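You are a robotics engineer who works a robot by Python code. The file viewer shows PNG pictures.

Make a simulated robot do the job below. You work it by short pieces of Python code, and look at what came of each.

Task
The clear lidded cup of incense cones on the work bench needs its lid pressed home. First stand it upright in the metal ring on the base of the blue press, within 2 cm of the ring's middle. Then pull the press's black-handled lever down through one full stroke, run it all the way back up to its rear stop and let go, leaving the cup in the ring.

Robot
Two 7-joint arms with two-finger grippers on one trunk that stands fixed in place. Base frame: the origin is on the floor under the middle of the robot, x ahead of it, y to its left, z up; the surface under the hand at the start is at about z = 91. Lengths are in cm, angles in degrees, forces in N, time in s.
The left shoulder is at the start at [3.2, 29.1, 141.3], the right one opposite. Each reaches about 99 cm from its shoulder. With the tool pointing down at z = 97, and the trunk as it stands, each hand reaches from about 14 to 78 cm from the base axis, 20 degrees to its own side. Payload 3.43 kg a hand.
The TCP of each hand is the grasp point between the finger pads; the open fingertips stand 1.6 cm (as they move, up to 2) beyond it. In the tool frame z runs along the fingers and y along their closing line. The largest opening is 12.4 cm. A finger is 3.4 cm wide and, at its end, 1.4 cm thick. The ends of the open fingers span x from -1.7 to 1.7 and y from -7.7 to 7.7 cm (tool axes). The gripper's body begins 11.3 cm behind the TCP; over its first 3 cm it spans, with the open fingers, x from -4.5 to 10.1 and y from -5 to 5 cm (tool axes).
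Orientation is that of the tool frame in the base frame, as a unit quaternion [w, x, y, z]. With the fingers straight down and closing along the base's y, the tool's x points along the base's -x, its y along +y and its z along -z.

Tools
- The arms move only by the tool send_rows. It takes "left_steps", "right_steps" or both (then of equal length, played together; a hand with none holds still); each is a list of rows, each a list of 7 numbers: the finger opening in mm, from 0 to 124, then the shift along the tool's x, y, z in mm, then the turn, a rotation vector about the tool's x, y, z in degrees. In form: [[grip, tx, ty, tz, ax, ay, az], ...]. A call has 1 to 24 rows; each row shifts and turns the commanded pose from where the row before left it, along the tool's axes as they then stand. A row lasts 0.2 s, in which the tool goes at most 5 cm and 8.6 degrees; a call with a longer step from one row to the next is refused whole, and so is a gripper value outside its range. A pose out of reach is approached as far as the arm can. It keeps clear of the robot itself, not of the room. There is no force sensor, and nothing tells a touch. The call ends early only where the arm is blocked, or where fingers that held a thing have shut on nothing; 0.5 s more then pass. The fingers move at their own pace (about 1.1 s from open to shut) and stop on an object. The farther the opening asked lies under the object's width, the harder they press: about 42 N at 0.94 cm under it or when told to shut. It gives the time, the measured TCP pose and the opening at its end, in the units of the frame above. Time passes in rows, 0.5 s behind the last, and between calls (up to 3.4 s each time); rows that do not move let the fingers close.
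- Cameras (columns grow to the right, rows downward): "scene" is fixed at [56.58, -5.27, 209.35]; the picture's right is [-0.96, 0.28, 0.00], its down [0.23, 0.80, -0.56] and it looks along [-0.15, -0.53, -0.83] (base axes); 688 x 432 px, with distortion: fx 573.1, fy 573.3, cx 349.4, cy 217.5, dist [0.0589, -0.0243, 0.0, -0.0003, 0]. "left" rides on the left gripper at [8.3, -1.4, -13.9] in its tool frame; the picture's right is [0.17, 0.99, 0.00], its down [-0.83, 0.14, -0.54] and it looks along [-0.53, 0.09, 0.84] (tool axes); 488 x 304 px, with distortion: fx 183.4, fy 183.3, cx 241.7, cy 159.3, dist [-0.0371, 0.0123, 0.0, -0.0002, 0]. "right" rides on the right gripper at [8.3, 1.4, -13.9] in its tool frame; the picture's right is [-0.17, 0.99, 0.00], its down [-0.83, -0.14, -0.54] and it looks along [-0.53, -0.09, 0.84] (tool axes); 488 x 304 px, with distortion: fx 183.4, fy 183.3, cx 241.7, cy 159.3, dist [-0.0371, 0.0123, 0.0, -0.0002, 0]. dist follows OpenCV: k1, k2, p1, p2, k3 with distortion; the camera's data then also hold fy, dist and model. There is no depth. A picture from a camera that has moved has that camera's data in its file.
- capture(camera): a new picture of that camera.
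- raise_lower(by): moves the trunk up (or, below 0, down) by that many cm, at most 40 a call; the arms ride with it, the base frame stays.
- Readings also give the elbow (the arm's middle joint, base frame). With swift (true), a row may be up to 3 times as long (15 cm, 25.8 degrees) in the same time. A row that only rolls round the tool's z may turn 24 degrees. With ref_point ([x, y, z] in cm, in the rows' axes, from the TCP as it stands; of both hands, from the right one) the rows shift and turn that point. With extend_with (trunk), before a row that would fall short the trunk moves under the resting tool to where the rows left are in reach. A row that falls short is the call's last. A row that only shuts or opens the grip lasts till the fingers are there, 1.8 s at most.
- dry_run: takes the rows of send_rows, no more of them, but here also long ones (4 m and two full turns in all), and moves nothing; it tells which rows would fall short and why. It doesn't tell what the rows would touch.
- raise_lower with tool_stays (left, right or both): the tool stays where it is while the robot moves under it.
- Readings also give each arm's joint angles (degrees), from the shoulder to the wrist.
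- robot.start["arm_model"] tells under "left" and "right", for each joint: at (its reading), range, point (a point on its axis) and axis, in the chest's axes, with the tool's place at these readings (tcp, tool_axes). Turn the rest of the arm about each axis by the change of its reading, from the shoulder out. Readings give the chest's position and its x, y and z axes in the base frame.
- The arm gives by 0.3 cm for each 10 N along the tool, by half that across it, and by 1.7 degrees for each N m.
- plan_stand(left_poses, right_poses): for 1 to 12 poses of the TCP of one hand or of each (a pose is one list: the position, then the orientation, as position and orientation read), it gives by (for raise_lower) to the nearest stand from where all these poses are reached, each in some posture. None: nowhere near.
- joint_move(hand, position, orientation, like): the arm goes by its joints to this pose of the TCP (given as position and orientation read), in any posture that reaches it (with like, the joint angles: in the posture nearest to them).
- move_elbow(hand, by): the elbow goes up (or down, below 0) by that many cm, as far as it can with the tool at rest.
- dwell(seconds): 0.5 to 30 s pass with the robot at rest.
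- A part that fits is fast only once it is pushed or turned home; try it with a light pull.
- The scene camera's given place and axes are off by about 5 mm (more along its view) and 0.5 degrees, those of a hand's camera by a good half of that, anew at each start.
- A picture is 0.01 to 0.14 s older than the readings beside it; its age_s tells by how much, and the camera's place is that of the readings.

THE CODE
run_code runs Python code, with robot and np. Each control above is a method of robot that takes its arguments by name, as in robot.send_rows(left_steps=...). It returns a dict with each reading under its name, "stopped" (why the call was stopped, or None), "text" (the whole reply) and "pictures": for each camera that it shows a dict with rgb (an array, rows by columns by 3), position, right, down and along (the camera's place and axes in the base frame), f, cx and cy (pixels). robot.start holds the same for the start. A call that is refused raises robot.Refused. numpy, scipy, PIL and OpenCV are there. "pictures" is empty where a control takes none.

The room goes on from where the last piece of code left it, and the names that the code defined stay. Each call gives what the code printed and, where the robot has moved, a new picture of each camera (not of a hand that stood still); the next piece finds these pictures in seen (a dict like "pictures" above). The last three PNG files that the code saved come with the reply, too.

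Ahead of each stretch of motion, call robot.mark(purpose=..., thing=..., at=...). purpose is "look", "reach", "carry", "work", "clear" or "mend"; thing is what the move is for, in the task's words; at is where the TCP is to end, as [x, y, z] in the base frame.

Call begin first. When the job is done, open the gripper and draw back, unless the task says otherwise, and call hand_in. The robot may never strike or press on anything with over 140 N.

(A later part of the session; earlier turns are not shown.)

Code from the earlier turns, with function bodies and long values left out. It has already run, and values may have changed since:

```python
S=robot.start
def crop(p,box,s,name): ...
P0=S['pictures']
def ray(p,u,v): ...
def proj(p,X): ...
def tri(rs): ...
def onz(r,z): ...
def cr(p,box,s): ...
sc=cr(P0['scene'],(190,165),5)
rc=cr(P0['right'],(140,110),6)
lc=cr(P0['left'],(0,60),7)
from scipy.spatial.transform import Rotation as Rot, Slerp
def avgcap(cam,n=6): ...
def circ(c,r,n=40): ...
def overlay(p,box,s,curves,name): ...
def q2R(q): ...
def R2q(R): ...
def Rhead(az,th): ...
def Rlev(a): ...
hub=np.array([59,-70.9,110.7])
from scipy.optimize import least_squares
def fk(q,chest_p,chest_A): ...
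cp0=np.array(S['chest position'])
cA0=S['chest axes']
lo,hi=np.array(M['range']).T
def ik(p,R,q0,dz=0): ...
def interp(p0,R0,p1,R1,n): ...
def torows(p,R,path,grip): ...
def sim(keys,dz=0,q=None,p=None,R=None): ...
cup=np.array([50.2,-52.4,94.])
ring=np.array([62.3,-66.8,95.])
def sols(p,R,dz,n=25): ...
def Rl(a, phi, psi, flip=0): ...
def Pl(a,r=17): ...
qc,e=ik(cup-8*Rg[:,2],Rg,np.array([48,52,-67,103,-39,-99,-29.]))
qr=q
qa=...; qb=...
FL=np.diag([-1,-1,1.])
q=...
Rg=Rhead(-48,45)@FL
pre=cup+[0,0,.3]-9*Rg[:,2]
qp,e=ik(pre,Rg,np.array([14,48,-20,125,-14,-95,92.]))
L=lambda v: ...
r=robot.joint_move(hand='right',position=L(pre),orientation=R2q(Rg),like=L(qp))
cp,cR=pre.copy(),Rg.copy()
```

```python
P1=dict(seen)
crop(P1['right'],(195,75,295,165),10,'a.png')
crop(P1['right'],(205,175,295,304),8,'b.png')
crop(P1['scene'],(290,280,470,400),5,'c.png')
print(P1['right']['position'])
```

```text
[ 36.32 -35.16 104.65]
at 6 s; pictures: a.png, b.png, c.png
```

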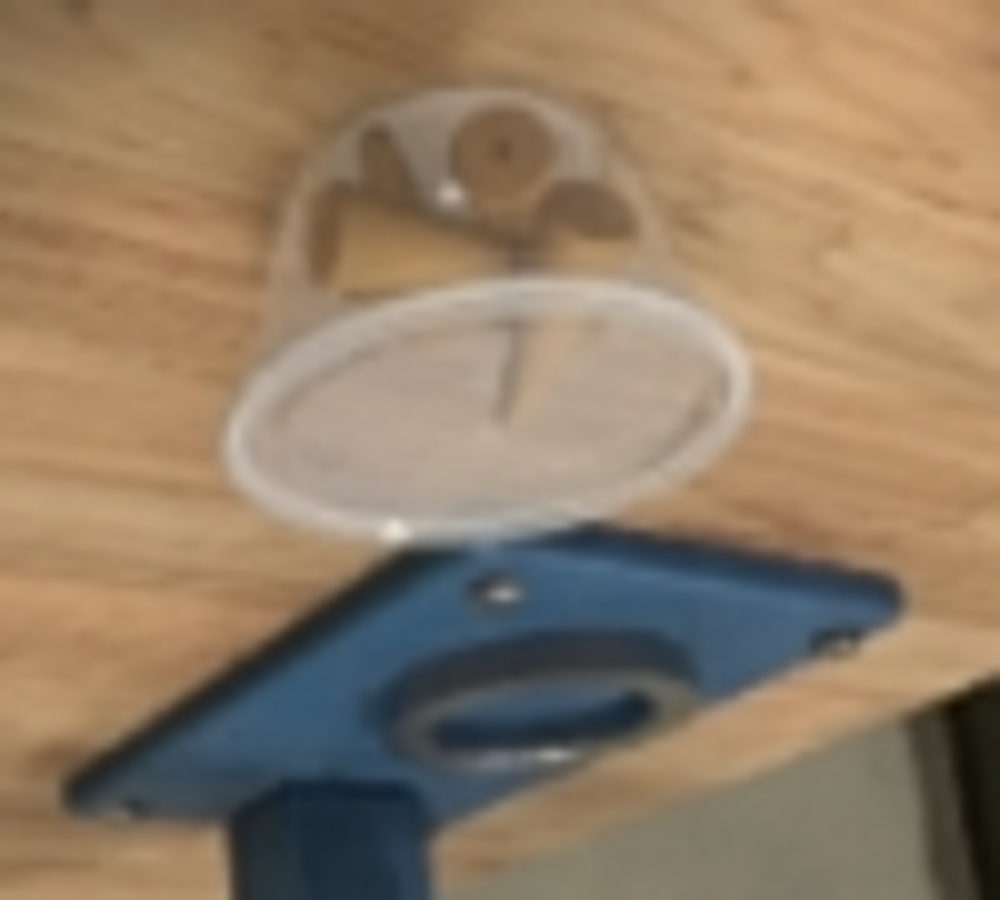

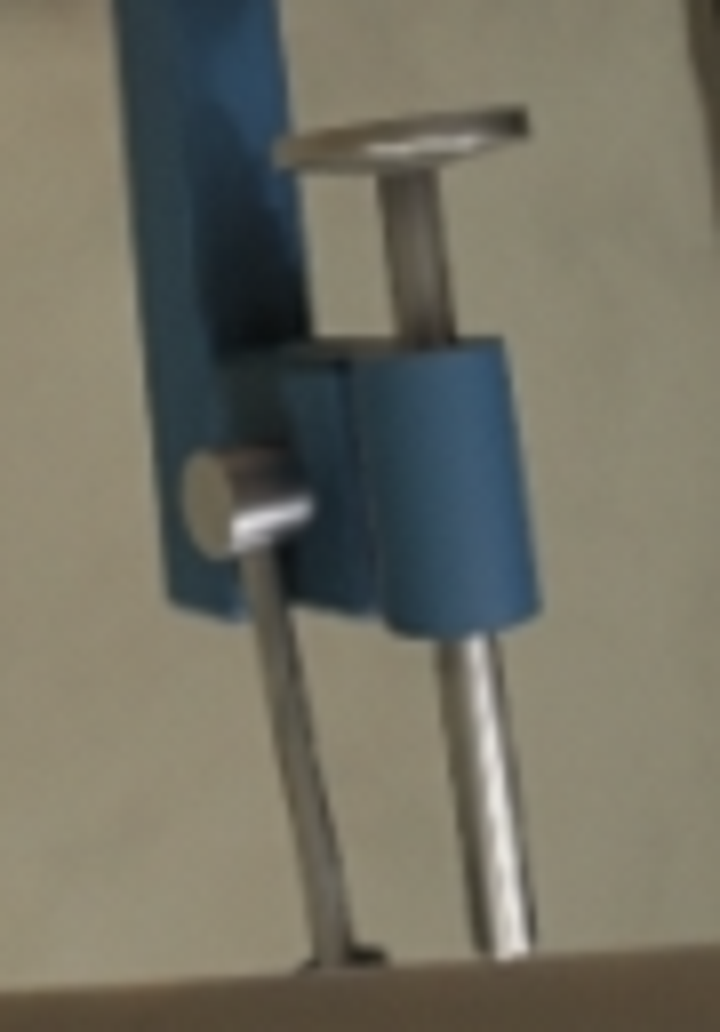

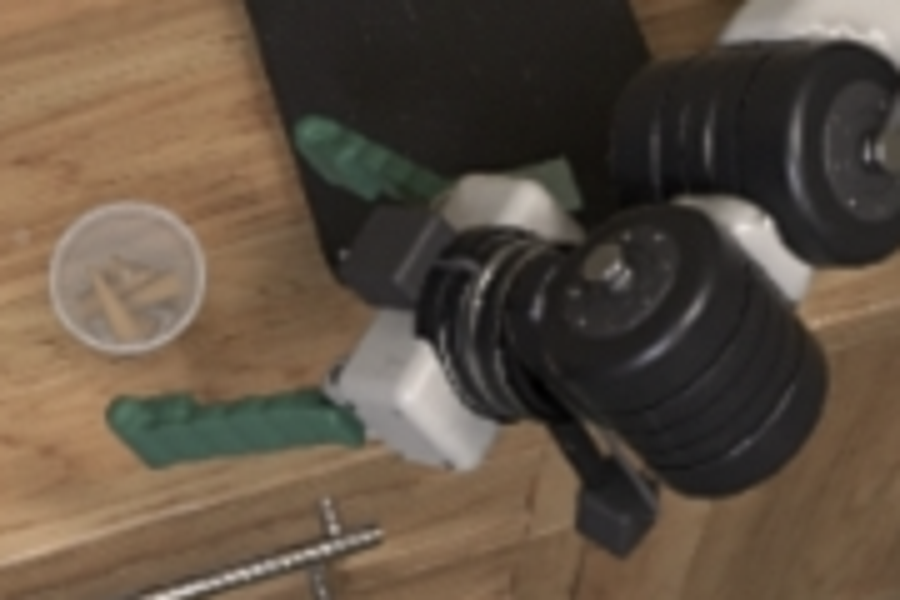

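```python
def px(box,s): return lambda u,v:(box[0]+(u+.5)/s-.5,box[1]+(v+.5)/s-.5)
a_s=px((190,165),5);a_r=px((140,110),6);a_l=px((0,60),7);b1=px((195,75),10);b2=px((205,175),8);c_s=px((290,310),16);c_l=px((70,75),20);d_l=px((0,85),10)
V={'s':(P0['scene'],0),'r':(P0['right'],1),'l':(P0['left'],2),'r1':(P1['right'],1)}
pts={'b1':[('s',a_s(420,723)),('r',a_r(418,285)),('l',a_l(531,350)),('r1',b1(497,592))],
'b2':[('s',a_s(209,777)),('r',a_r(451,391)),('l',a_l(580,512)),('r1',b1(838,645))],
'b3':[('s',a_s(346,415)),('l',a_l(192,298)),('r1',b1(122,813))],
'platen':[('s',a_s(258,545)),('r',a_r(338,448)),('l',a_l(278,497)),('r1',b2(402,140))],
'ramtop':[('s',a_s(177,294)),('r',a_r(262,709))],
'htop':[('s',a_s(226,112)),('r',a_r(160,850))],
'hbot':[('s',a_s(259,228)),('r',a_r(190,665))],
'hub':[('s',a_s(322,339)),('r',a_r(208,497)),('r1',b2(207,505))],
'corner':[('r',a_r(719,456)),('l',a_l(945,690)),('r1',(390,103))],
}
cir={'lid':[('r1',b1(*p)) for p in [(234,450),(741,385),(500,295),(400,531),(300,358),(650,303),(300,513),(600,497)]]+[('s',c_s(*p)) for p in [(172,415),(645,405),(415,178),(400,636)]]+[('l',c_l(*p)) for p in [(250,350),(360,228),(652,490),(530,607),(560,322),(330,515)]],
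'ring':[('s',a_s(*p)) for p in [(223,662),(366,640),(296,716),(335,597)]]+[('l',d_l(*p)) for p in [(572,350),(625,283),(742,390),(690,433),(700,315),(605,398)]]+[('r',a_r(*p)) for p in [(324,352),(412,355),(365,318),(370,388)]]+[('r1',b1(*p)) for p in [(410,735),(680,700),(540,677),(545,757)]]}
def adj(p,d):
    A=np.array([p['right'],p['down'],p['along']]).T; B=A@Rot.from_rotvec(np.radians(d[3:])).as_matrix()
    q=dict(p);q['position']=p['position']+A@d[:3];q['right'],q['down'],q['along']=B.T;return q
sig=np.array([[.4,.4,.8,.35,.35,.35],[.2,.2,.25,.2,.2,.2],[.2,.2,.25,.2,.2,.2]])
def bundle(cinit):
    x0=np.r_[np.zeros(18),np.concatenate([tri([ray(V[v][0],*uv) for v,uv in o])[0] for o in pts.values()]),np.concatenate([cinit[k] for k in cir])]
    def f(x):
        D=x[:18].reshape(3,6);W={k:adj(p,D[i]) for k,(p,i) in V.items()};res=list((D/sig).ravel());j=18
        for o in pts.values():
            for v,uv in o: res+=list((proj(W[v],x[j:j+3])[0]-uv)/.6)
            j+=3
        for o in cir.values():
            for v,uv in o:
                oo,d=ray(W[v],*uv);X=oo+d*(x[j+2]-oo[2])/d[2];n=X-x[j:j+3];n/=np.linalg.norm(n);Y=x[j:j+3]+n*x[j+3]
                a,b=proj(W[v],[Y,Y+.01*np.array([-n[1],n[0],0])]);t=(b-a)/np.linalg.norm(b-a);e=a-uv;res.append((t[0]*e[1]-t[1]*e[0])/.5)
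            j+=4
        return np.array(res)
    s=least_squares(f,x0);sd=np.sqrt(np.diag(np.linalg.inv(s.jac.T@s.jac)));j=18;out={}
    print('rms',np.sqrt(np.mean(s.fun**2)).round(2));print(s.x[:18].reshape(3,6).round(2))
    for k in pts: out[k]=s.x[j:j+3];print(k,out[k].round(2),sd[j:j+3].round(2));j+=3
    for k in cir: out[k]=s.x[j:j+4];print(k,out[k].round(2),sd[j:j+4].round(2));j+=4
    return s.x[:18].reshape(3,6),out
D,G=bundle({'lid':[50.2,-52.4,94,3.2],'ring':[62.3,-66.8,92,3.3]})
W1=adj(P1['right'],D[1]);WS=adj(P0['scene'],D[0])
for z in (90.3,90.6,90.9):
    print(z,[np.linalg.norm(onz(ray(W1,*b1(*p)),z)[:2]-G['lid'][:2]).round(2) for p in [(460,88),(370,108),(560,100),(315,160),(615,150)]])
for p in [(212,662),(234,660),(355,642),(377,640),(296,705),(297,727)]: print(np.linalg.norm(onz(ray(WS,*a_s(*p)),G['ring'][2])[:2]-G['ring'][:2]).round(2))
lx,ly,lz,lr=G['lid'];rx,ry,rz,rr=G['ring']
overlay(W1,(195,75,295,165),10,[circ([lx,ly,lz],lr),circ([lx,ly,90.6],2.3),circ([rx,ry,rz],3.8),circ([rx,ry,rz-.8],3.8),circ([rx,ry,rz],2.8)],'a.png')
crop(P1['right'],(130,100,360,220),5,'b.png')
```

```text
rms 0.51
[[ 0.24 -0.05 -0.35 -0.13  0.22  0.2 ]
 [-0.01  0.17  0.44 -0.1   0.08 -0.06]
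 [ 0.06 -0.   -0.04  0.02  0.08 -0.08]]
b1 [ 57.22 -61.18  92.58] [0.16 0.28 0.24]
b2 [ 66.56 -61.21  92.68] [0.17 0.28 0.25]
b3 [ 57.23 -77.81  92.48] [0.16 0.37 0.26]
platen [ 61.84 -65.91 103.39] [0.14 0.27 0.2 ]
ramtop [ 61.85 -65.74 122.64] [0.18 0.29 0.31]
htop [ 58.48 -66.28 131.67] [0.18 0.28 0.26]
hbot [ 58.5  -68.06 122.33] [0.18 0.3  0.32]
hub [ 57.21 -69.73 111.9 ] [0.14 0.26 0.19]
corner [ 76.67 -42.81  91.18] [0.37 0.24 0.28]
lid [ 50.04 -51.98  94.7    3.18] [0.14 0.23 0.2  0.04]
ring [ 61.85 -65.82  93.3    3.1 ] [0.13 0.28 0.21 0.04]
90.3 [np.float64(0.64), np.float64(1.07), np.float64(1.49), np.float64(1.89), np.float64(2.56)]
90.6 [np.float64(1.05), np.float64(1.3), np.float64(1.54), np.float64(1.79), np.float64(2.32)]
90.9 [np.float64(1.48), np.float64(1.62), np.float64(1.7), np.float64(1.8), np.float64(2.15)]
3.64
2.67
2.69
3.67
2.56
3.62
at 6 s; pictures: a.png, b.png
```

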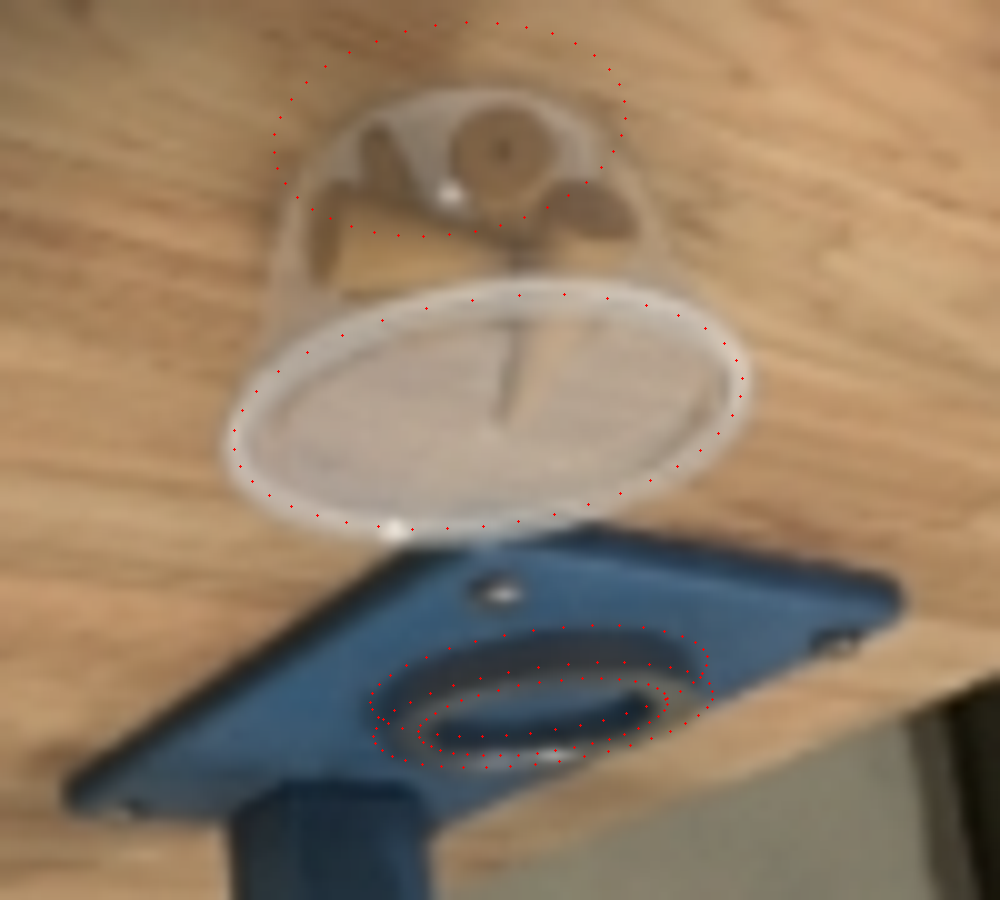

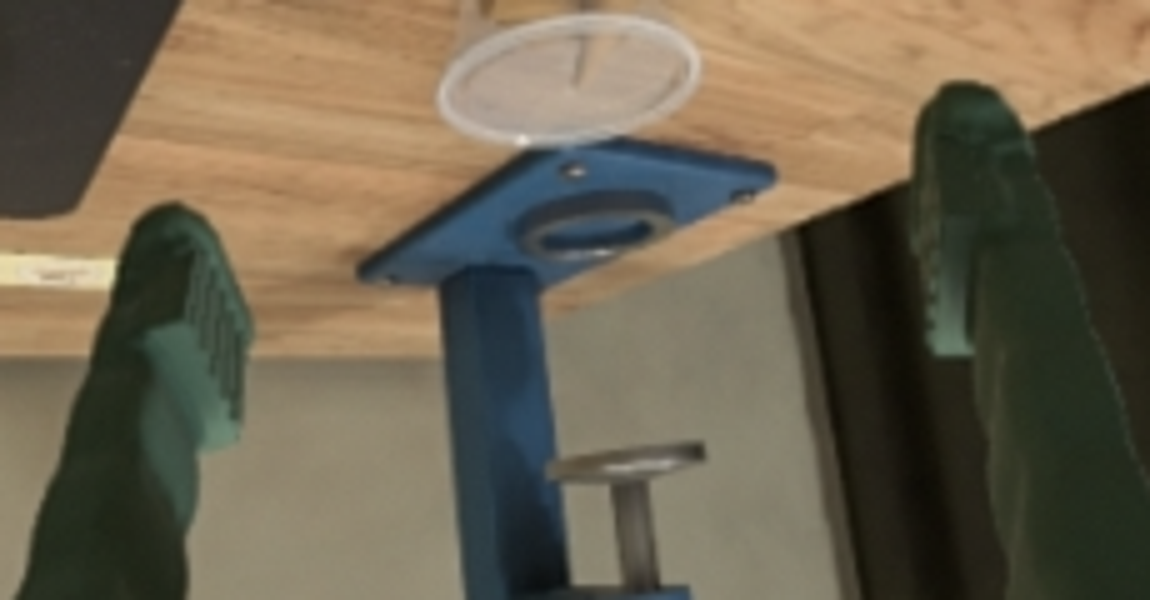

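```python
def ease(n): 
    t=np.arange(1,n+1)/n; return t*t*(3-2*t)
def line(p1,R1,n):
    sl=Slerp([0,1],Rot.from_matrix([cR,R1])); return [(cp+(np.array(p1)-cp)*t,sl(min(t,1)).as_matrix()) for t in ease(n)]
def go(path,grip,**kw):
    global cp,cR,last
    r=robot.send_rows(right_steps=torows(cp,cR,path,grip),**kw);last=r
    cp,cR=np.array(path[-1][0],float),path[-1][1]
    e=np.array(r['right_position'])-cp
    print('stopped',r['stopped'],'pos',r['right_position'],'err',e.round(2),'tool err',(cR.T@e).round(2),'rot err',np.degrees(Rot.from_matrix(cR.T@q2R(r['right_orientation'])).as_rotvec()).round(1),'w',r['right_gripper_width'],'q',r['right_joint angles'],'elbow',r['right_elbow'])
    return r
g=np.array([50.04,-51.98,95.1])
robot.mark(purpose='reach',thing='clear lidded cup of incense cones',at=L(g))
r=go(line(g,Rg,6),np.linspace(116,88,6))
```

```text
stopped None pos [50.16, -52.07, 95.22] err [ 0.12 -0.09  0.12] tool err [-0.19  0.03  0.02] rot err [-0.1  0.   0.3] w 8.79 q [18.4, 49.1, -24.9, 112.1, -11.6, -84.0, 94.7] elbow [8.2, -57.19, 115.32]
at 7 s; pictures: scene, right
```

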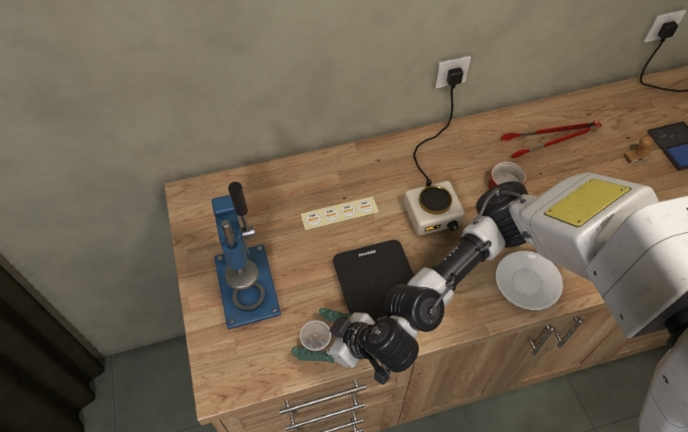

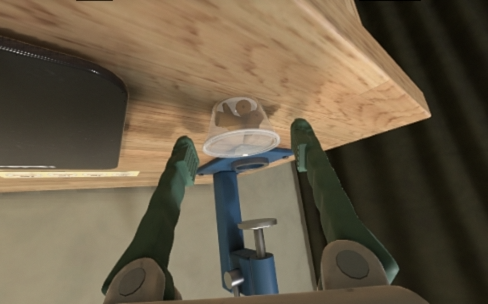

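```python
P2=dict(seen)
W2=adj(P2['right'],D[1])
tp=np.array(last['right_position']);tR=q2R(last['right_orientation'])
pad=[tp+tR@np.array([x,y,z]) for y in (-4.4,4.4) for x in (-1.7,0,1.7) for z in (-1.9,0,1.9)]
overlay(W2,(165,85,325,190),7,[circ([lx,ly,lz],lr),circ([lx,ly,91.4],2.2),circ([rx,ry,rz],3.65),np.array(pad)],'a.png')
crop(P2['right'],(205,205,295,304),8,'b.png')
overlay(adj(P2['scene'],D[0]),(280,295,370,375),10,[np.array(pad),circ([lx,ly,lz],lr)],'c.png')
```

```text
at 7 s; pictures: a.png, b.png, c.png
```

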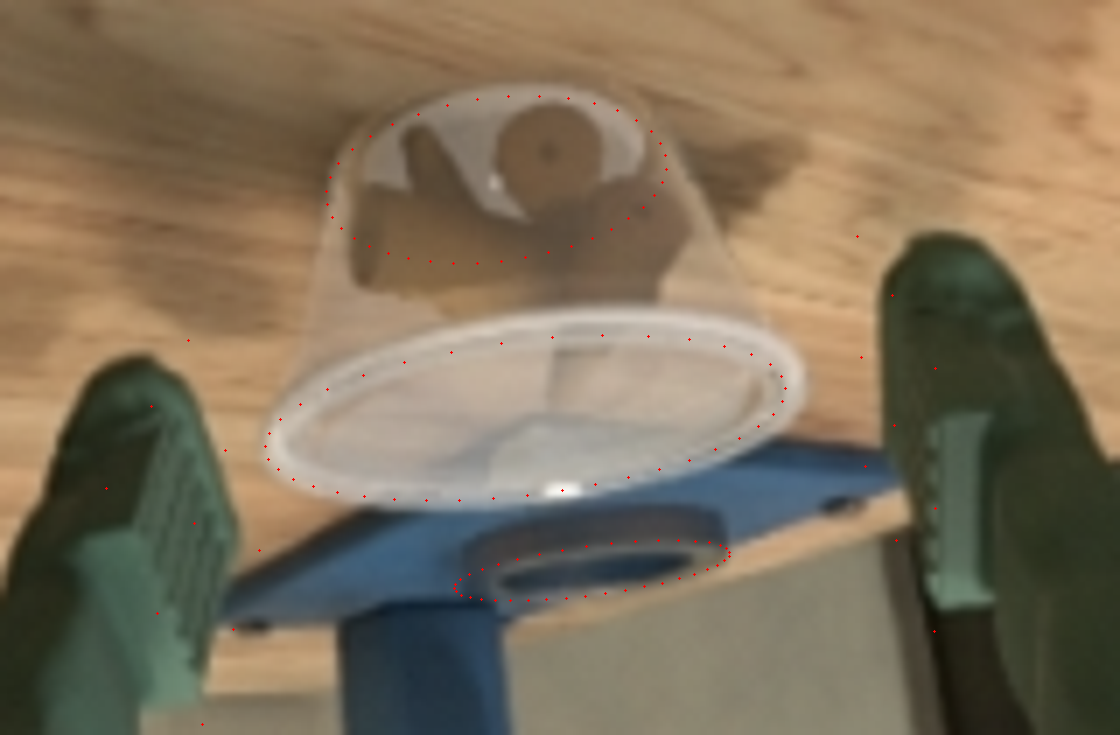

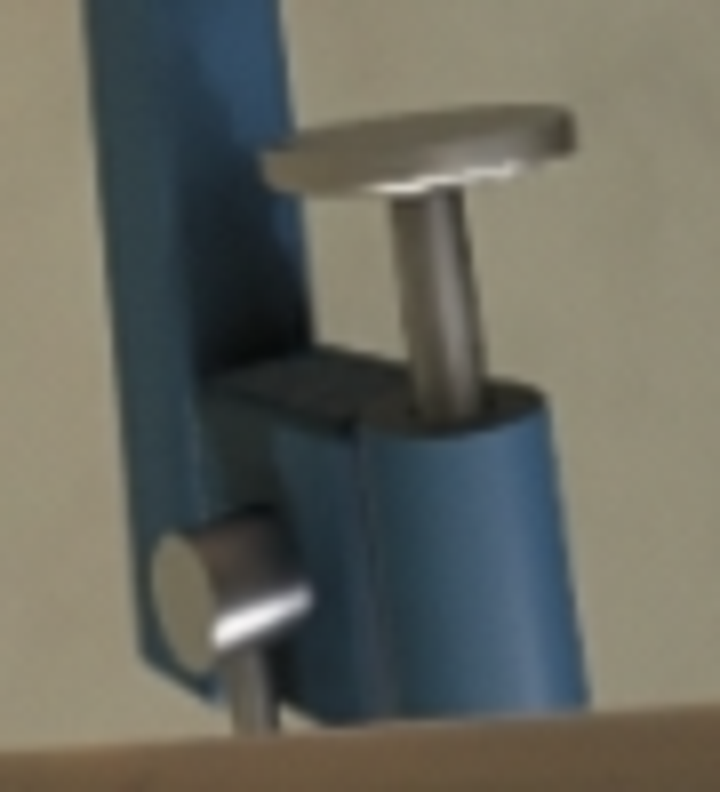

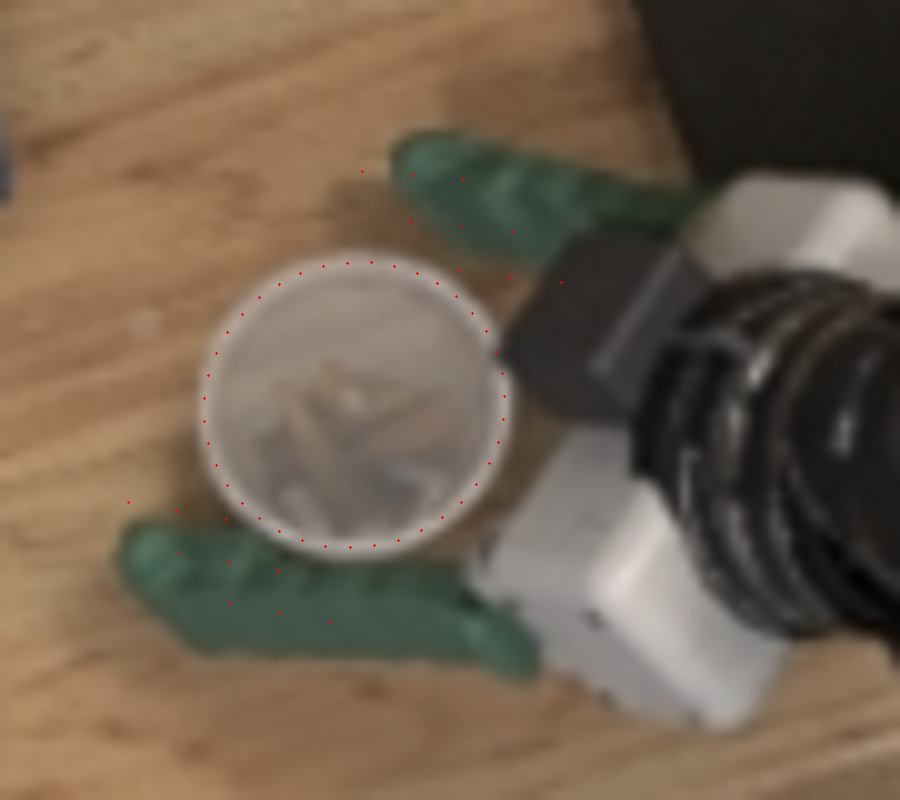

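```python
r=go([(cp,cR)],60)
P3={k:robot.capture(camera=k)['pictures'][k] for k in ('right','scene')}
e1=px((165,85),7);e2=px((205,205),8)
V['r2']=(P2['right'],1)
pts['b2'].append(('r2',e1(841,505)));pts['b3'].append(('r2',e1(252,627)));pts['hub'].append(('r2',e2(183,601)));pts['platen'].append(('r2',e2(421,152)));pts['corner'].append(('r2',(431,116)))
cir['lid']+=[('r2',e1(*p)) for p in [(275,443),(797,382),(520,325),(650,322),(380,358),(420,499),(560,492),(700,457)]]
cir['ring']+=[('r2',e1(*p)) for p in [(480,583),(710,556),(590,547),(600,590)]]
D,G=bundle({'lid':[50.2,-52.4,94,3.2],'ring':[62.3,-66.8,93,3.3]})
crop(P3['right'],(165,85,325,190),7,'a.png')
crop(P3['scene'],(280,295,370,375),10,'b.png')
```

```text
stopped None pos [50.14, -52.03, 95.18] err [ 0.1  -0.05  0.08] tool err [-0.13  0.04  0.02] rot err [-0.1  0.   0.3] w 6.37 q [18.4, 49.1, -25.0, 112.1, -11.5, -84.0, 94.8] elbow [7.93, -57.26, 115.44]
rms 0.66
[[ 0.27 -0.12 -0.38 -0.16  0.22  0.14]
 [-0.18  0.36  0.33  0.14  0.25 -0.02]
 [ 0.06 -0.02 -0.05  0.07  0.11 -0.1 ]]
b1 [ 57.13 -61.14  92.61] [0.15 0.25 0.23]
b2 [ 66.52 -61.18  92.61] [0.16 0.24 0.2 ]
b3 [ 57.22 -77.75  92.49] [0.14 0.31 0.2 ]
platen [ 61.77 -65.79 103.48] [0.13 0.23 0.17]
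ramtop [ 61.81 -65.75 122.59] [0.17 0.27 0.31]
htop [ 58.44 -66.3  131.65] [0.18 0.26 0.26]
hbot [ 58.46 -68.08 122.29] [0.17 0.28 0.32]
hub [ 57.14 -69.71 111.9 ] [0.12 0.22 0.17]
corner [ 76.37 -42.6   91.31] [0.31 0.21 0.22]
lid [ 49.98 -51.96  94.74   3.21] [0.13 0.19 0.18 0.03]
ring [ 61.78 -65.75  93.32   3.09] [0.12 0.23 0.18 0.04]
at 8 s; pictures: scene, right, a.png, b.png
```

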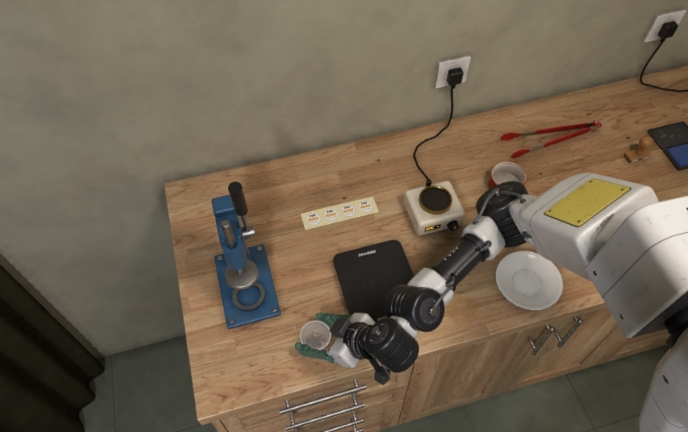

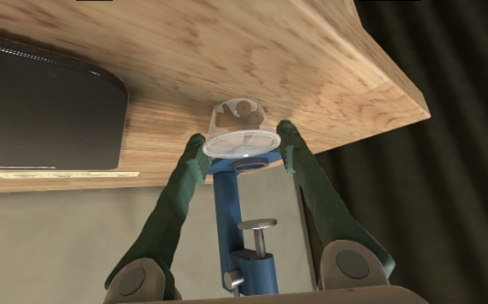

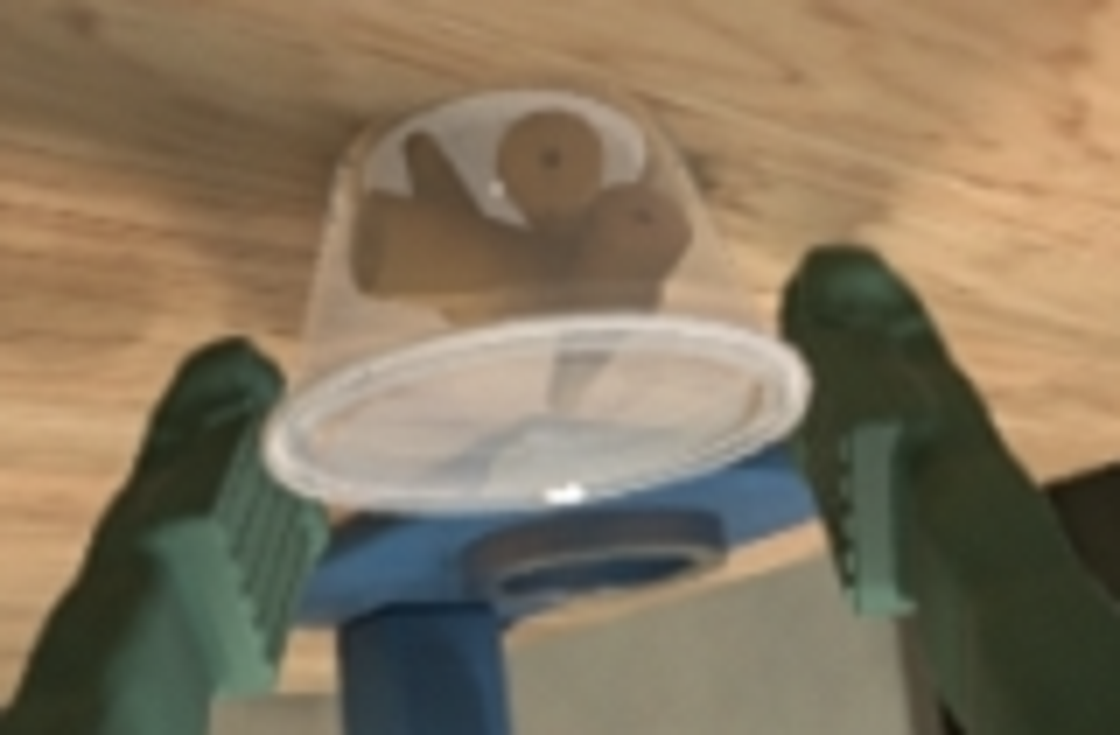

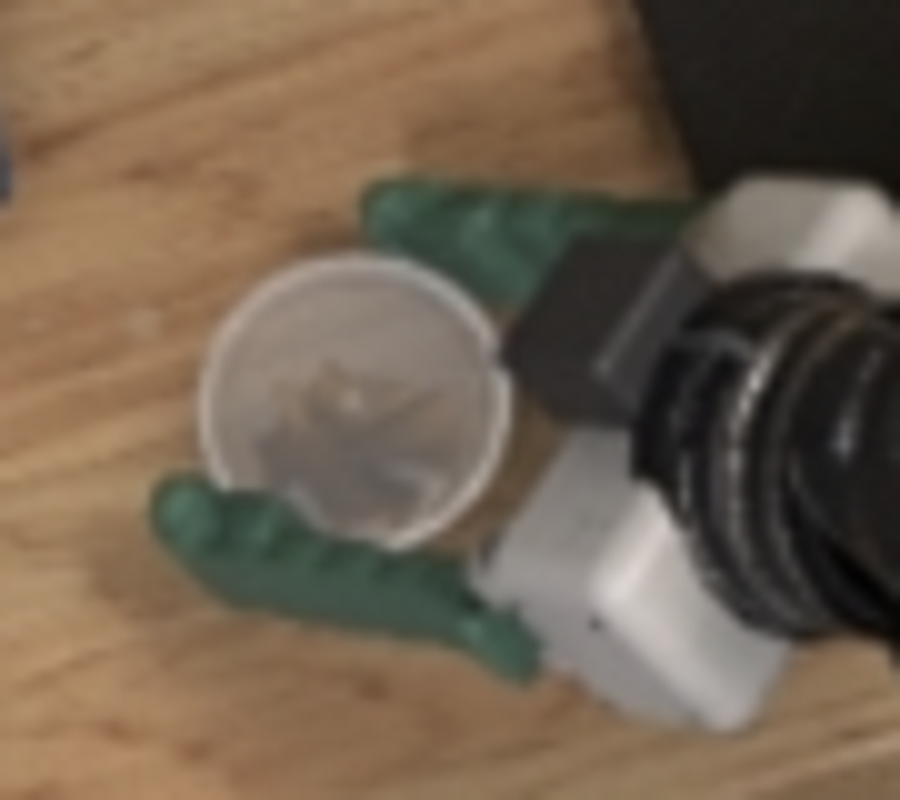

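```python
def bez(ctrl,ts):
    out=[]
    for t in ts:
        c=np.array(ctrl,float)
        while len(c)>1: c=c[:-1]*(1-t)+c[1:]*t
        out.append(c[0])
    return out
over=np.array([61.9,-65.8,97.9])
path=[(p,Rg) for p in bez([cp,cp+[0,0,4.5],over+[-7,8,.8],over],ease(12))]
print(np.array([p for p,_ in path]).round(1))
robot.mark(purpose='carry',thing='clear lidded cup of incense cones',at=[61.9,-65.8,96.3])
r=go(path,60)
```

```text
[[ 50.  -52.   95.4]
 [ 50.1 -52.1  96. ]
 [ 50.4 -52.4  96.8]
 [ 51.  -53.1  97.6]
 [ 52.  -54.3  98.2]
 [ 53.3 -55.9  98.5]
 [ 55.1 -57.9  98.6]
 [ 56.9 -60.1  98.4]
 [ 58.8 -62.2  98.3]
 [ 60.4 -64.1  98.1]
 [ 61.5 -65.3  97.9]
 [ 61.9 -65.8  97.9]]
stopped None pos [61.91, -65.68, 97.88] err [ 0.01  0.12 -0.02] tool err [ 0.07  0.09 -0.04] rot err [0.2 0.  0.1] w 6.37 q [32.3, 42.6, -10.1, 84.3, -19.6, -68.5, 77.0] elbow [15.25, -54.75, 115.06]
at 11 s; pictures: scene, right
```

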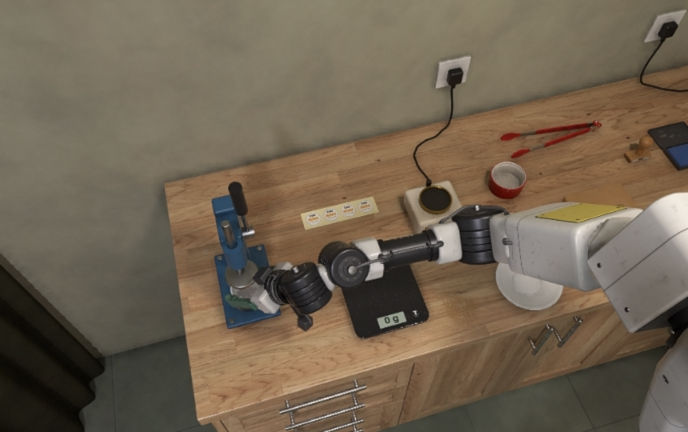

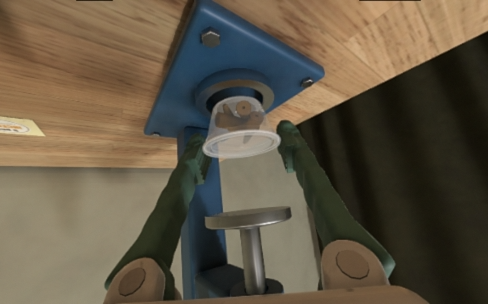

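```python
P4=dict(seen);W4=adj(P4['right'],D[1])
lx,ly,lz,lr=G['lid'];rx,ry,rz,rr=G['ring']
dl=np.array(last['right_position'])-[50.14,-52.03,95.18]
overlay(W4,(180,55,300,170),9,[circ(dl+[lx,ly,lz],lr),circ(dl+[lx,ly,91.35],2.2),circ([rx,ry,rz],3.6),circ([rx,ry,rz],2.6),circ([rx,ry,92.45],3.6)],'a.png')
overlay(W4,(130,0,340,240),4,[np.array([G['b1'],G['b2'],G['b3']]),circ(G['platen'],3.2)],'b.png')
crop(P4['scene'],(205,220,305,340),8,'c.png')
```

```text
at 11 s; pictures: a.png, b.png, c.png
```

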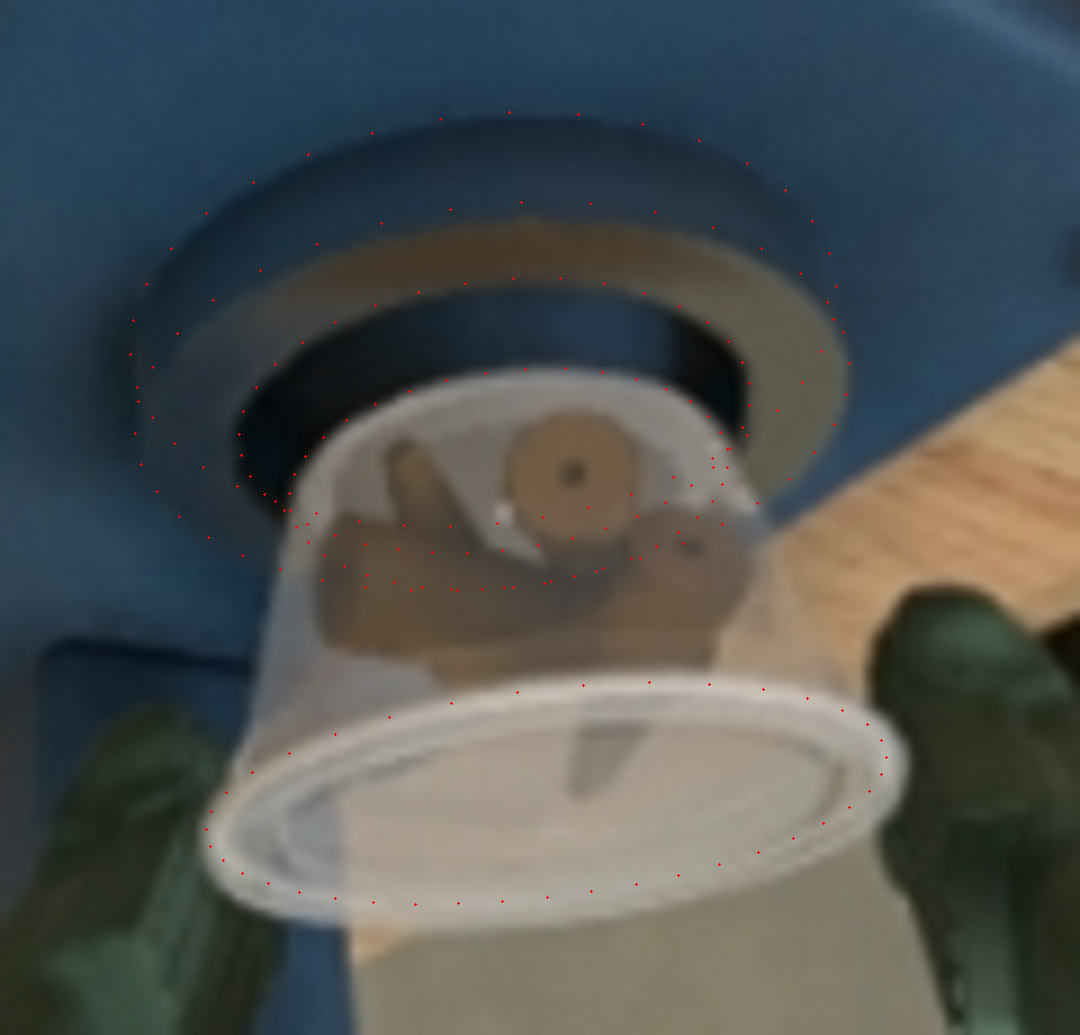

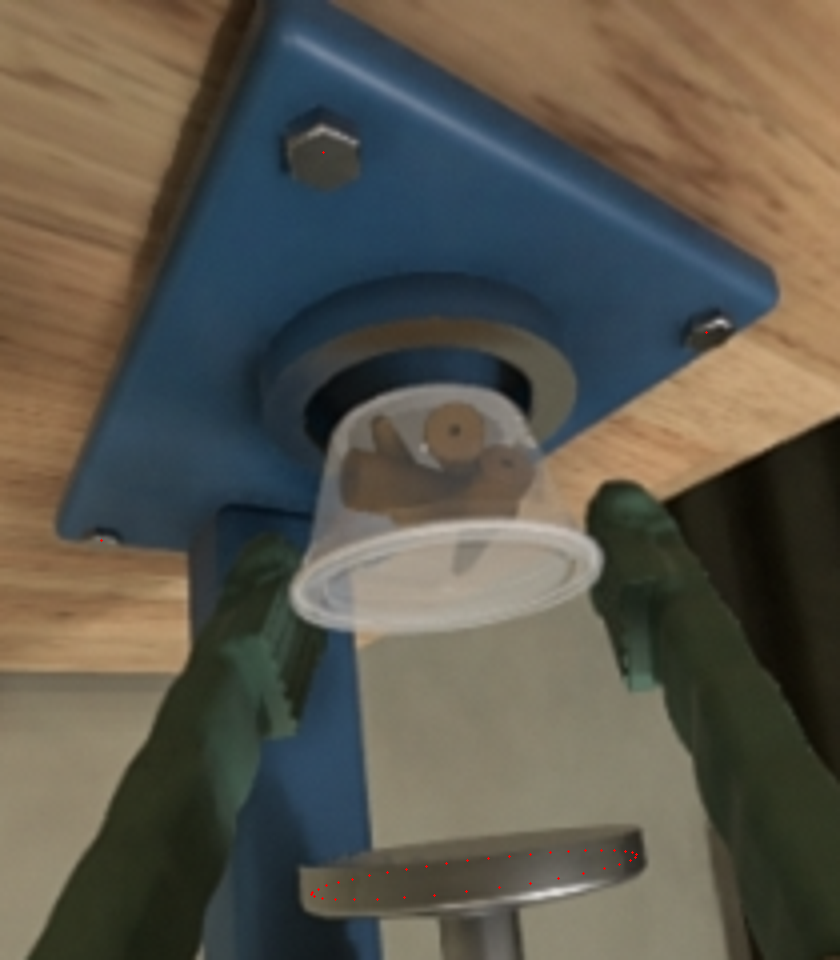

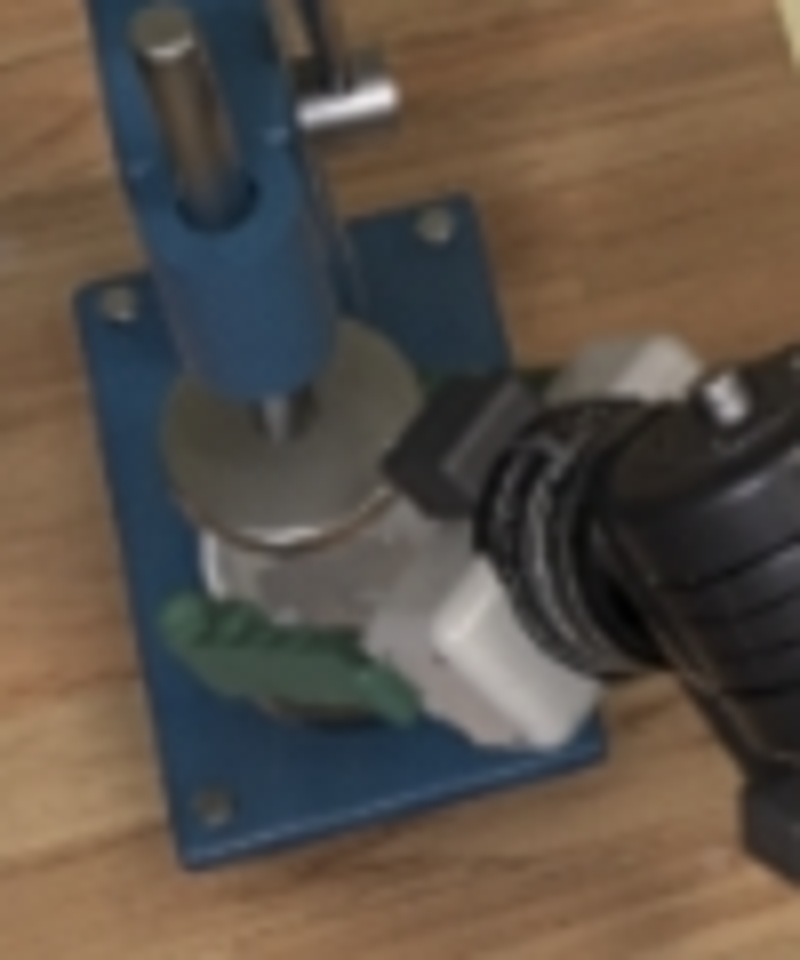

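```python
r=go(line([61.93,-65.88,96.2],Rg,4),60)
P5={k:robot.capture(camera=k)['pictures'][k] for k in ('right',)}
W5=adj(P5['right'],D[1]);dl=np.array(last['right_position'])-[50.14,-52.03,95.18]
overlay(W5,(180,55,300,170),9,[circ(dl+[lx,ly,lz],lr),circ([rx,ry,rz],3.6)],'a.png')
```

```text
stopped None pos [62.09, -65.78, 96.3] err [0.16 0.1  0.1 ] tool err [-0.09  0.19 -0.05] rot err [ 0.2 -0.1  0.1] w 6.37 q [32.3, 42.9, -12.6, 82.4, -16.9, -66.5, 76.8] elbow [15.24, -54.8, 114.6]
at 12 s; pictures: scene, right, a.png
```

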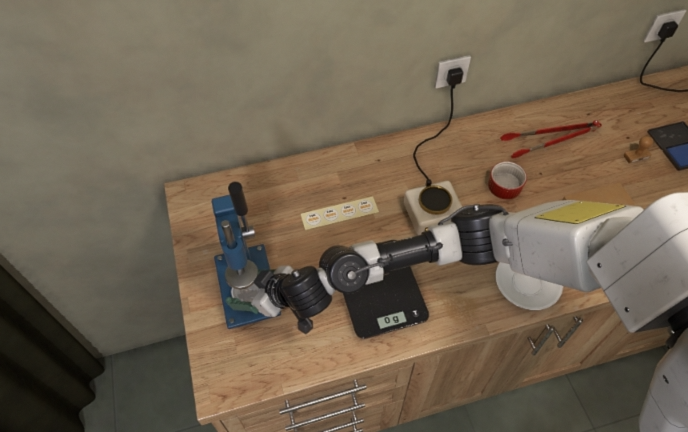

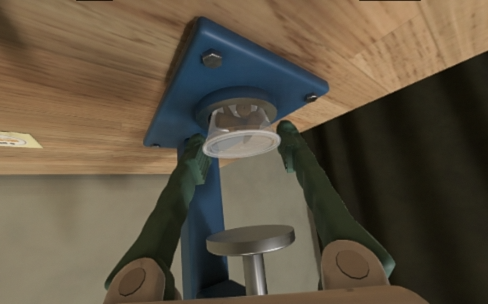

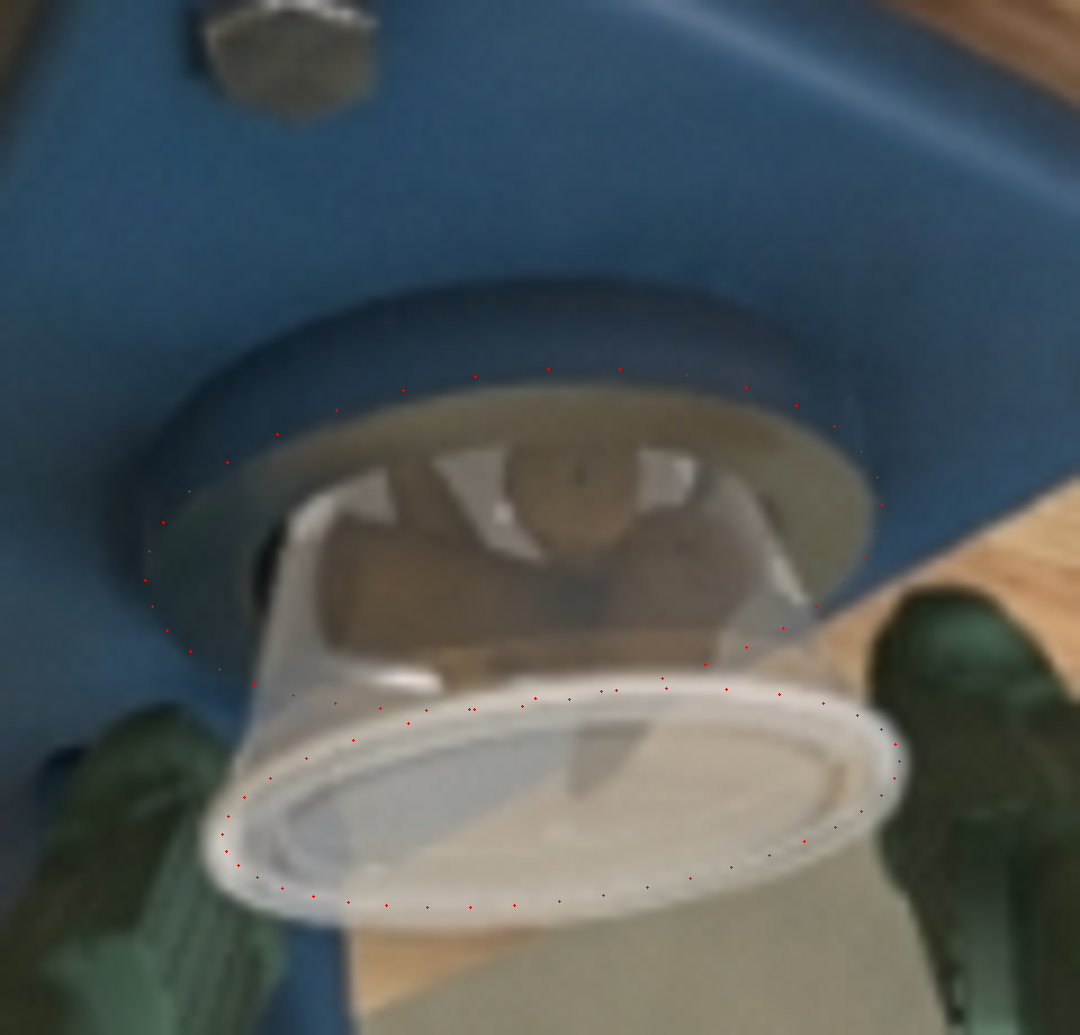

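```python
hub=np.array([58.45,G['hub'][1],G['hub'][2]]);RG=16.5;A0=9.7
RL=lambda a:Rl(a,0,0,1)
preL=Pl(A0,RG)-[6.5,0,0]
n=20;ts=ease(n)
ps=bez([cp,cp+[-10,11,8],preL+[-4,2,-10],preL],ts)
sl=Slerp([0,1],Rot.from_matrix([Rg,RL(A0)]))
tr=np.clip((np.arange(1,n+1)-4)/(n-4),0,1);tr=tr*tr*(3-2*tr)
pathL=[(p,sl(t).as_matrix()) for p,t in zip(ps,tr)]
rows=np.array(torows(cp,cR,pathL,80));print(np.linalg.norm(rows[:,1:4],axis=1).max(),np.linalg.norm(rows[:,4:],axis=1).max())
q=np.array(last['right_joint angles'])
for p,R in pathL:
    q,e=ik(p,R,q);print(p.round(1),q.round(),round(e,2),(p+R@[0,5.5,2]).round(1),(p+R@[0,-5.5,2]).round(1))
tail=[(Pl(a,RG),RL(a)) for a in (A0,25,40,55,70,85,100,115,130,145)]
for p,R in tail:
    q,e=ik(p,R,q);print(p.round(1),q.round(),round(e,2),fk(q,cp0,cA0)[2][3].round())
print(robot.dry_run(right_steps=torows(cp,cR,pathL[1::2]+tail,80))['text'])
```

```text
27.66640800355297 6.364952311914323
[ 61.7 -65.6  96.4] [ 31.  43. -12.  84. -17. -67.  77.] 0.0 [ 66.7 -63.   95. ] [ 58.6 -70.4  95. ]
[ 61.1 -65.   96.9] [ 30.  43. -11.  86. -18. -69.  78.] 0.0 [ 66.1 -62.4  95.5] [ 58.  -69.7  95.5]
[ 60.2 -64.1  97.7] [ 28.  42.  -9.  90. -19. -71.  78.] 0.0 [ 65.2 -61.5  96.3] [ 57.  -68.8  96.3]
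[ 59.  -63.1  98.9] [ 26.  42.  -6.  94. -21. -74.  78.] 0.0 [ 64.  -60.5  97.5] [ 55.9 -67.8  97.5]
[ 57.7 -62.2 100.3] [ 24.  41.  -2.  99. -23. -76.  78.] 0.0 [ 62.7 -59.5  99. ] [ 54.6 -66.9  98.9]
[ 56.3 -61.4 102.1] [ 20.  41.   1. 104. -25. -78.  78.] 0.0 [ 61.3 -58.6 100.8] [ 53.4 -66.3 100.7]
[ 55.  -60.9 104.2] [ 16.  41.   5. 110. -26. -77.  77.] 0.0 [ 59.8 -58.  102.9] [ 52.3 -66.  102.8]
[ 53.7 -60.8 106.4] [ 12.  42.   9. 115. -27. -75.  77.] 0.0 [ 58.5 -57.6 105.3] [ 51.4 -66.  105.1]
[ 52.6 -61.  108.9] [  7.  44.  13. 119. -27. -70.  76.] 0.0 [ 57.2 -57.6 107.9] [ 50.7 -66.4 107.6]
[ 51.7 -61.5 111.4] [  1.  46.  18. 123. -25. -64.  74.] 0.0 [ 56.1 -57.8 110.5] [ 50.2 -67.1 110.3]
[ 51.  -62.3 114. ] [ -5.  47.  24. 125. -23. -57.  70.] 0.0 [ 55.2 -58.2 113.2] [ 50.1 -67.9 113.1]
[ 50.6 -63.1 116.6] [ -9.  46.  31. 126. -23. -49.  67.] 0.0 [ 54.5 -58.8 115.8] [ 50.2 -68.9 115.8]
[ 50.4 -64.  119. ] [-12.  46.  36. 125. -24. -40.  64.] 0.0 [ 54.  -59.4 118.3] [ 50.5 -69.8 118.5]
[ 50.5 -64.8 121.2] [-14.  45.  41. 123. -24. -31.  61.] 0.0 [ 53.7 -60.  120.5] [ 51.  -70.6 121. ]
[ 50.7 -65.5 123.2] [-15.  46.  44. 121. -25. -23.  58.] 0.0 [ 53.6 -60.5 122.5] [ 51.6 -71.3 123.3]
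[ 51.  -66.1 124.9] [-15.  46.  46. 118. -25. -16.  56.] 0.0 [ 53.6 -60.9 124.2] [ 52.3 -71.8 125.3]
[ 51.3 -66.5 126.3] [-14.  47.  47. 116. -25. -10.  54.] 0.0 [ 53.7 -61.2 125.5] [ 52.9 -72.1 126.9]
[ 51.6 -66.7 127.3] [-14.  48.  47. 114. -25.  -6.  53.] 0.0 [ 53.8 -61.4 126.4] [ 53.5 -72.3 128.1]
[ 51.9 -66.9 127.9] [-13.  48.  47. 112. -25.  -3.  52.] 0.0 [ 53.9 -61.5 127. ] [ 53.8 -72.3 128.8]
[ 52.  -66.9 128.2] [-13.  48.  47. 112. -25.  -2.  51.] 0.0 [ 54.  -61.5 127.2] [ 54.  -72.4 129.1]
[ 58.4 -66.9 128.2] [ -1.  53.  34. 104. -22.  -4.  50.] 0.0 [  0. -61. 120.]
[ 58.4 -62.7 126.9] [ -3.  52.  30. 110. -17.  -9.  34.] 0.0 [ -1. -61. 119.]
[ 58.4 -59.1 124.5] [ -4.  51.  24. 113. -10. -12.  16.] 0.0 [ -1. -60. 118.]
[ 58.4 -56.2 121.4] [ -4.  49.  18. 115.  -4. -13.  -3.] 0.0 [ -1. -59. 117.]
[ 58.4 -54.2 117.5] [ -4.  47.  11. 113.   2. -11. -23.] 0.0 [ -1. -58. 116.]
[ 58.4 -53.3 113.3] [ -3.  45.   5. 110.   7.  -8. -41.] 0.0 [ -1. -57. 115.]
[ 58.4 -53.5 109. ] [ -2.  45.  -0. 104.  11.  -2. -57.] 0.0 [ -1. -56. 114.]
[ 58.4 -54.8 104.9] [ -0.  45.  -5.  97.  15.   4. -71.] 0.0 [ -0. -56. 114.]
[ 58.4 -57.1 101.3] [  2.  46. -10.  88.  18.  10. -83.] 0.0 [  1. -56. 114.]
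[ 58.4 -60.2  98.4] [  6.  47. -14.  78.  21.  17. -94.] 0.0 [  3. -57. 114.]
every row is in reach
at 12 s; pictures: scene
```

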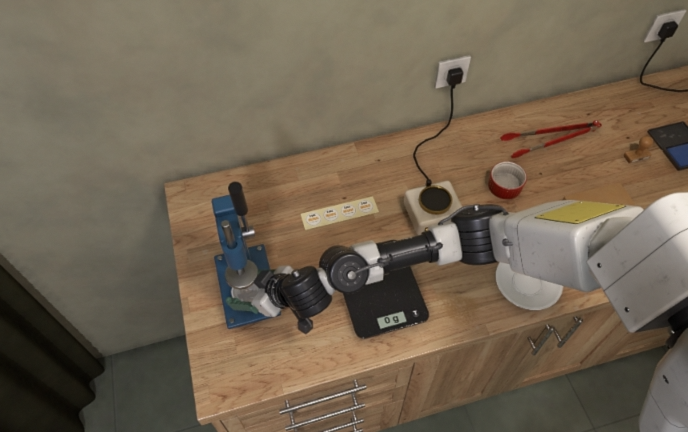

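```python
robot.mark(purpose='clear',thing='clear lidded cup of incense cones',at=L(cp))
r=go([(cp,cR)],84)
robot.mark(purpose='reach',thing="press's black-handled lever",at=L(Pl(A0,RG)))
r=go(pathL,np.r_[[84]*9,np.linspace(80,56,7),[56]*4])
P6={k:robot.capture(camera=k)['pictures'][k] for k in ('right','scene')}
W6=adj(P6['right'],D[1])
rod=np.array([Pl(A0,t) for t in np.arange(0,20.6,.5)])
overlay(W6,(150,0,340,230),4,[rod],'a.png')
overlay(adj(P6['scene'],D[0]),(200,165,330,335),6,[rod,circ([rx,ry,95.8],lr)],'b.png')
```

```text
stopped None pos [62.08, -65.84, 96.1] err [ 0.15  0.04 -0.1 ] tool err [0.02 0.14 0.12] rot err [0.1 0.  0.1] w 8.33 q [32.2, 42.9, -12.7, 82.4, -16.8, -66.3, 76.9] elbow [15.24, -54.8, 114.6]
stopped None pos [51.95, -66.86, 128.33] err [0.   0.07 0.17] tool err [-0.18  0.04  0.  ] rot err [-0.   0.1  0.3] w 5.56 q [-17.8, 51.3, 46.5, 111.8, -19.6, -1.4, 53.8] elbow [-6.5, -60.64, 121.52]
at 17 s; pictures: scene, right, a.png, b.png
```

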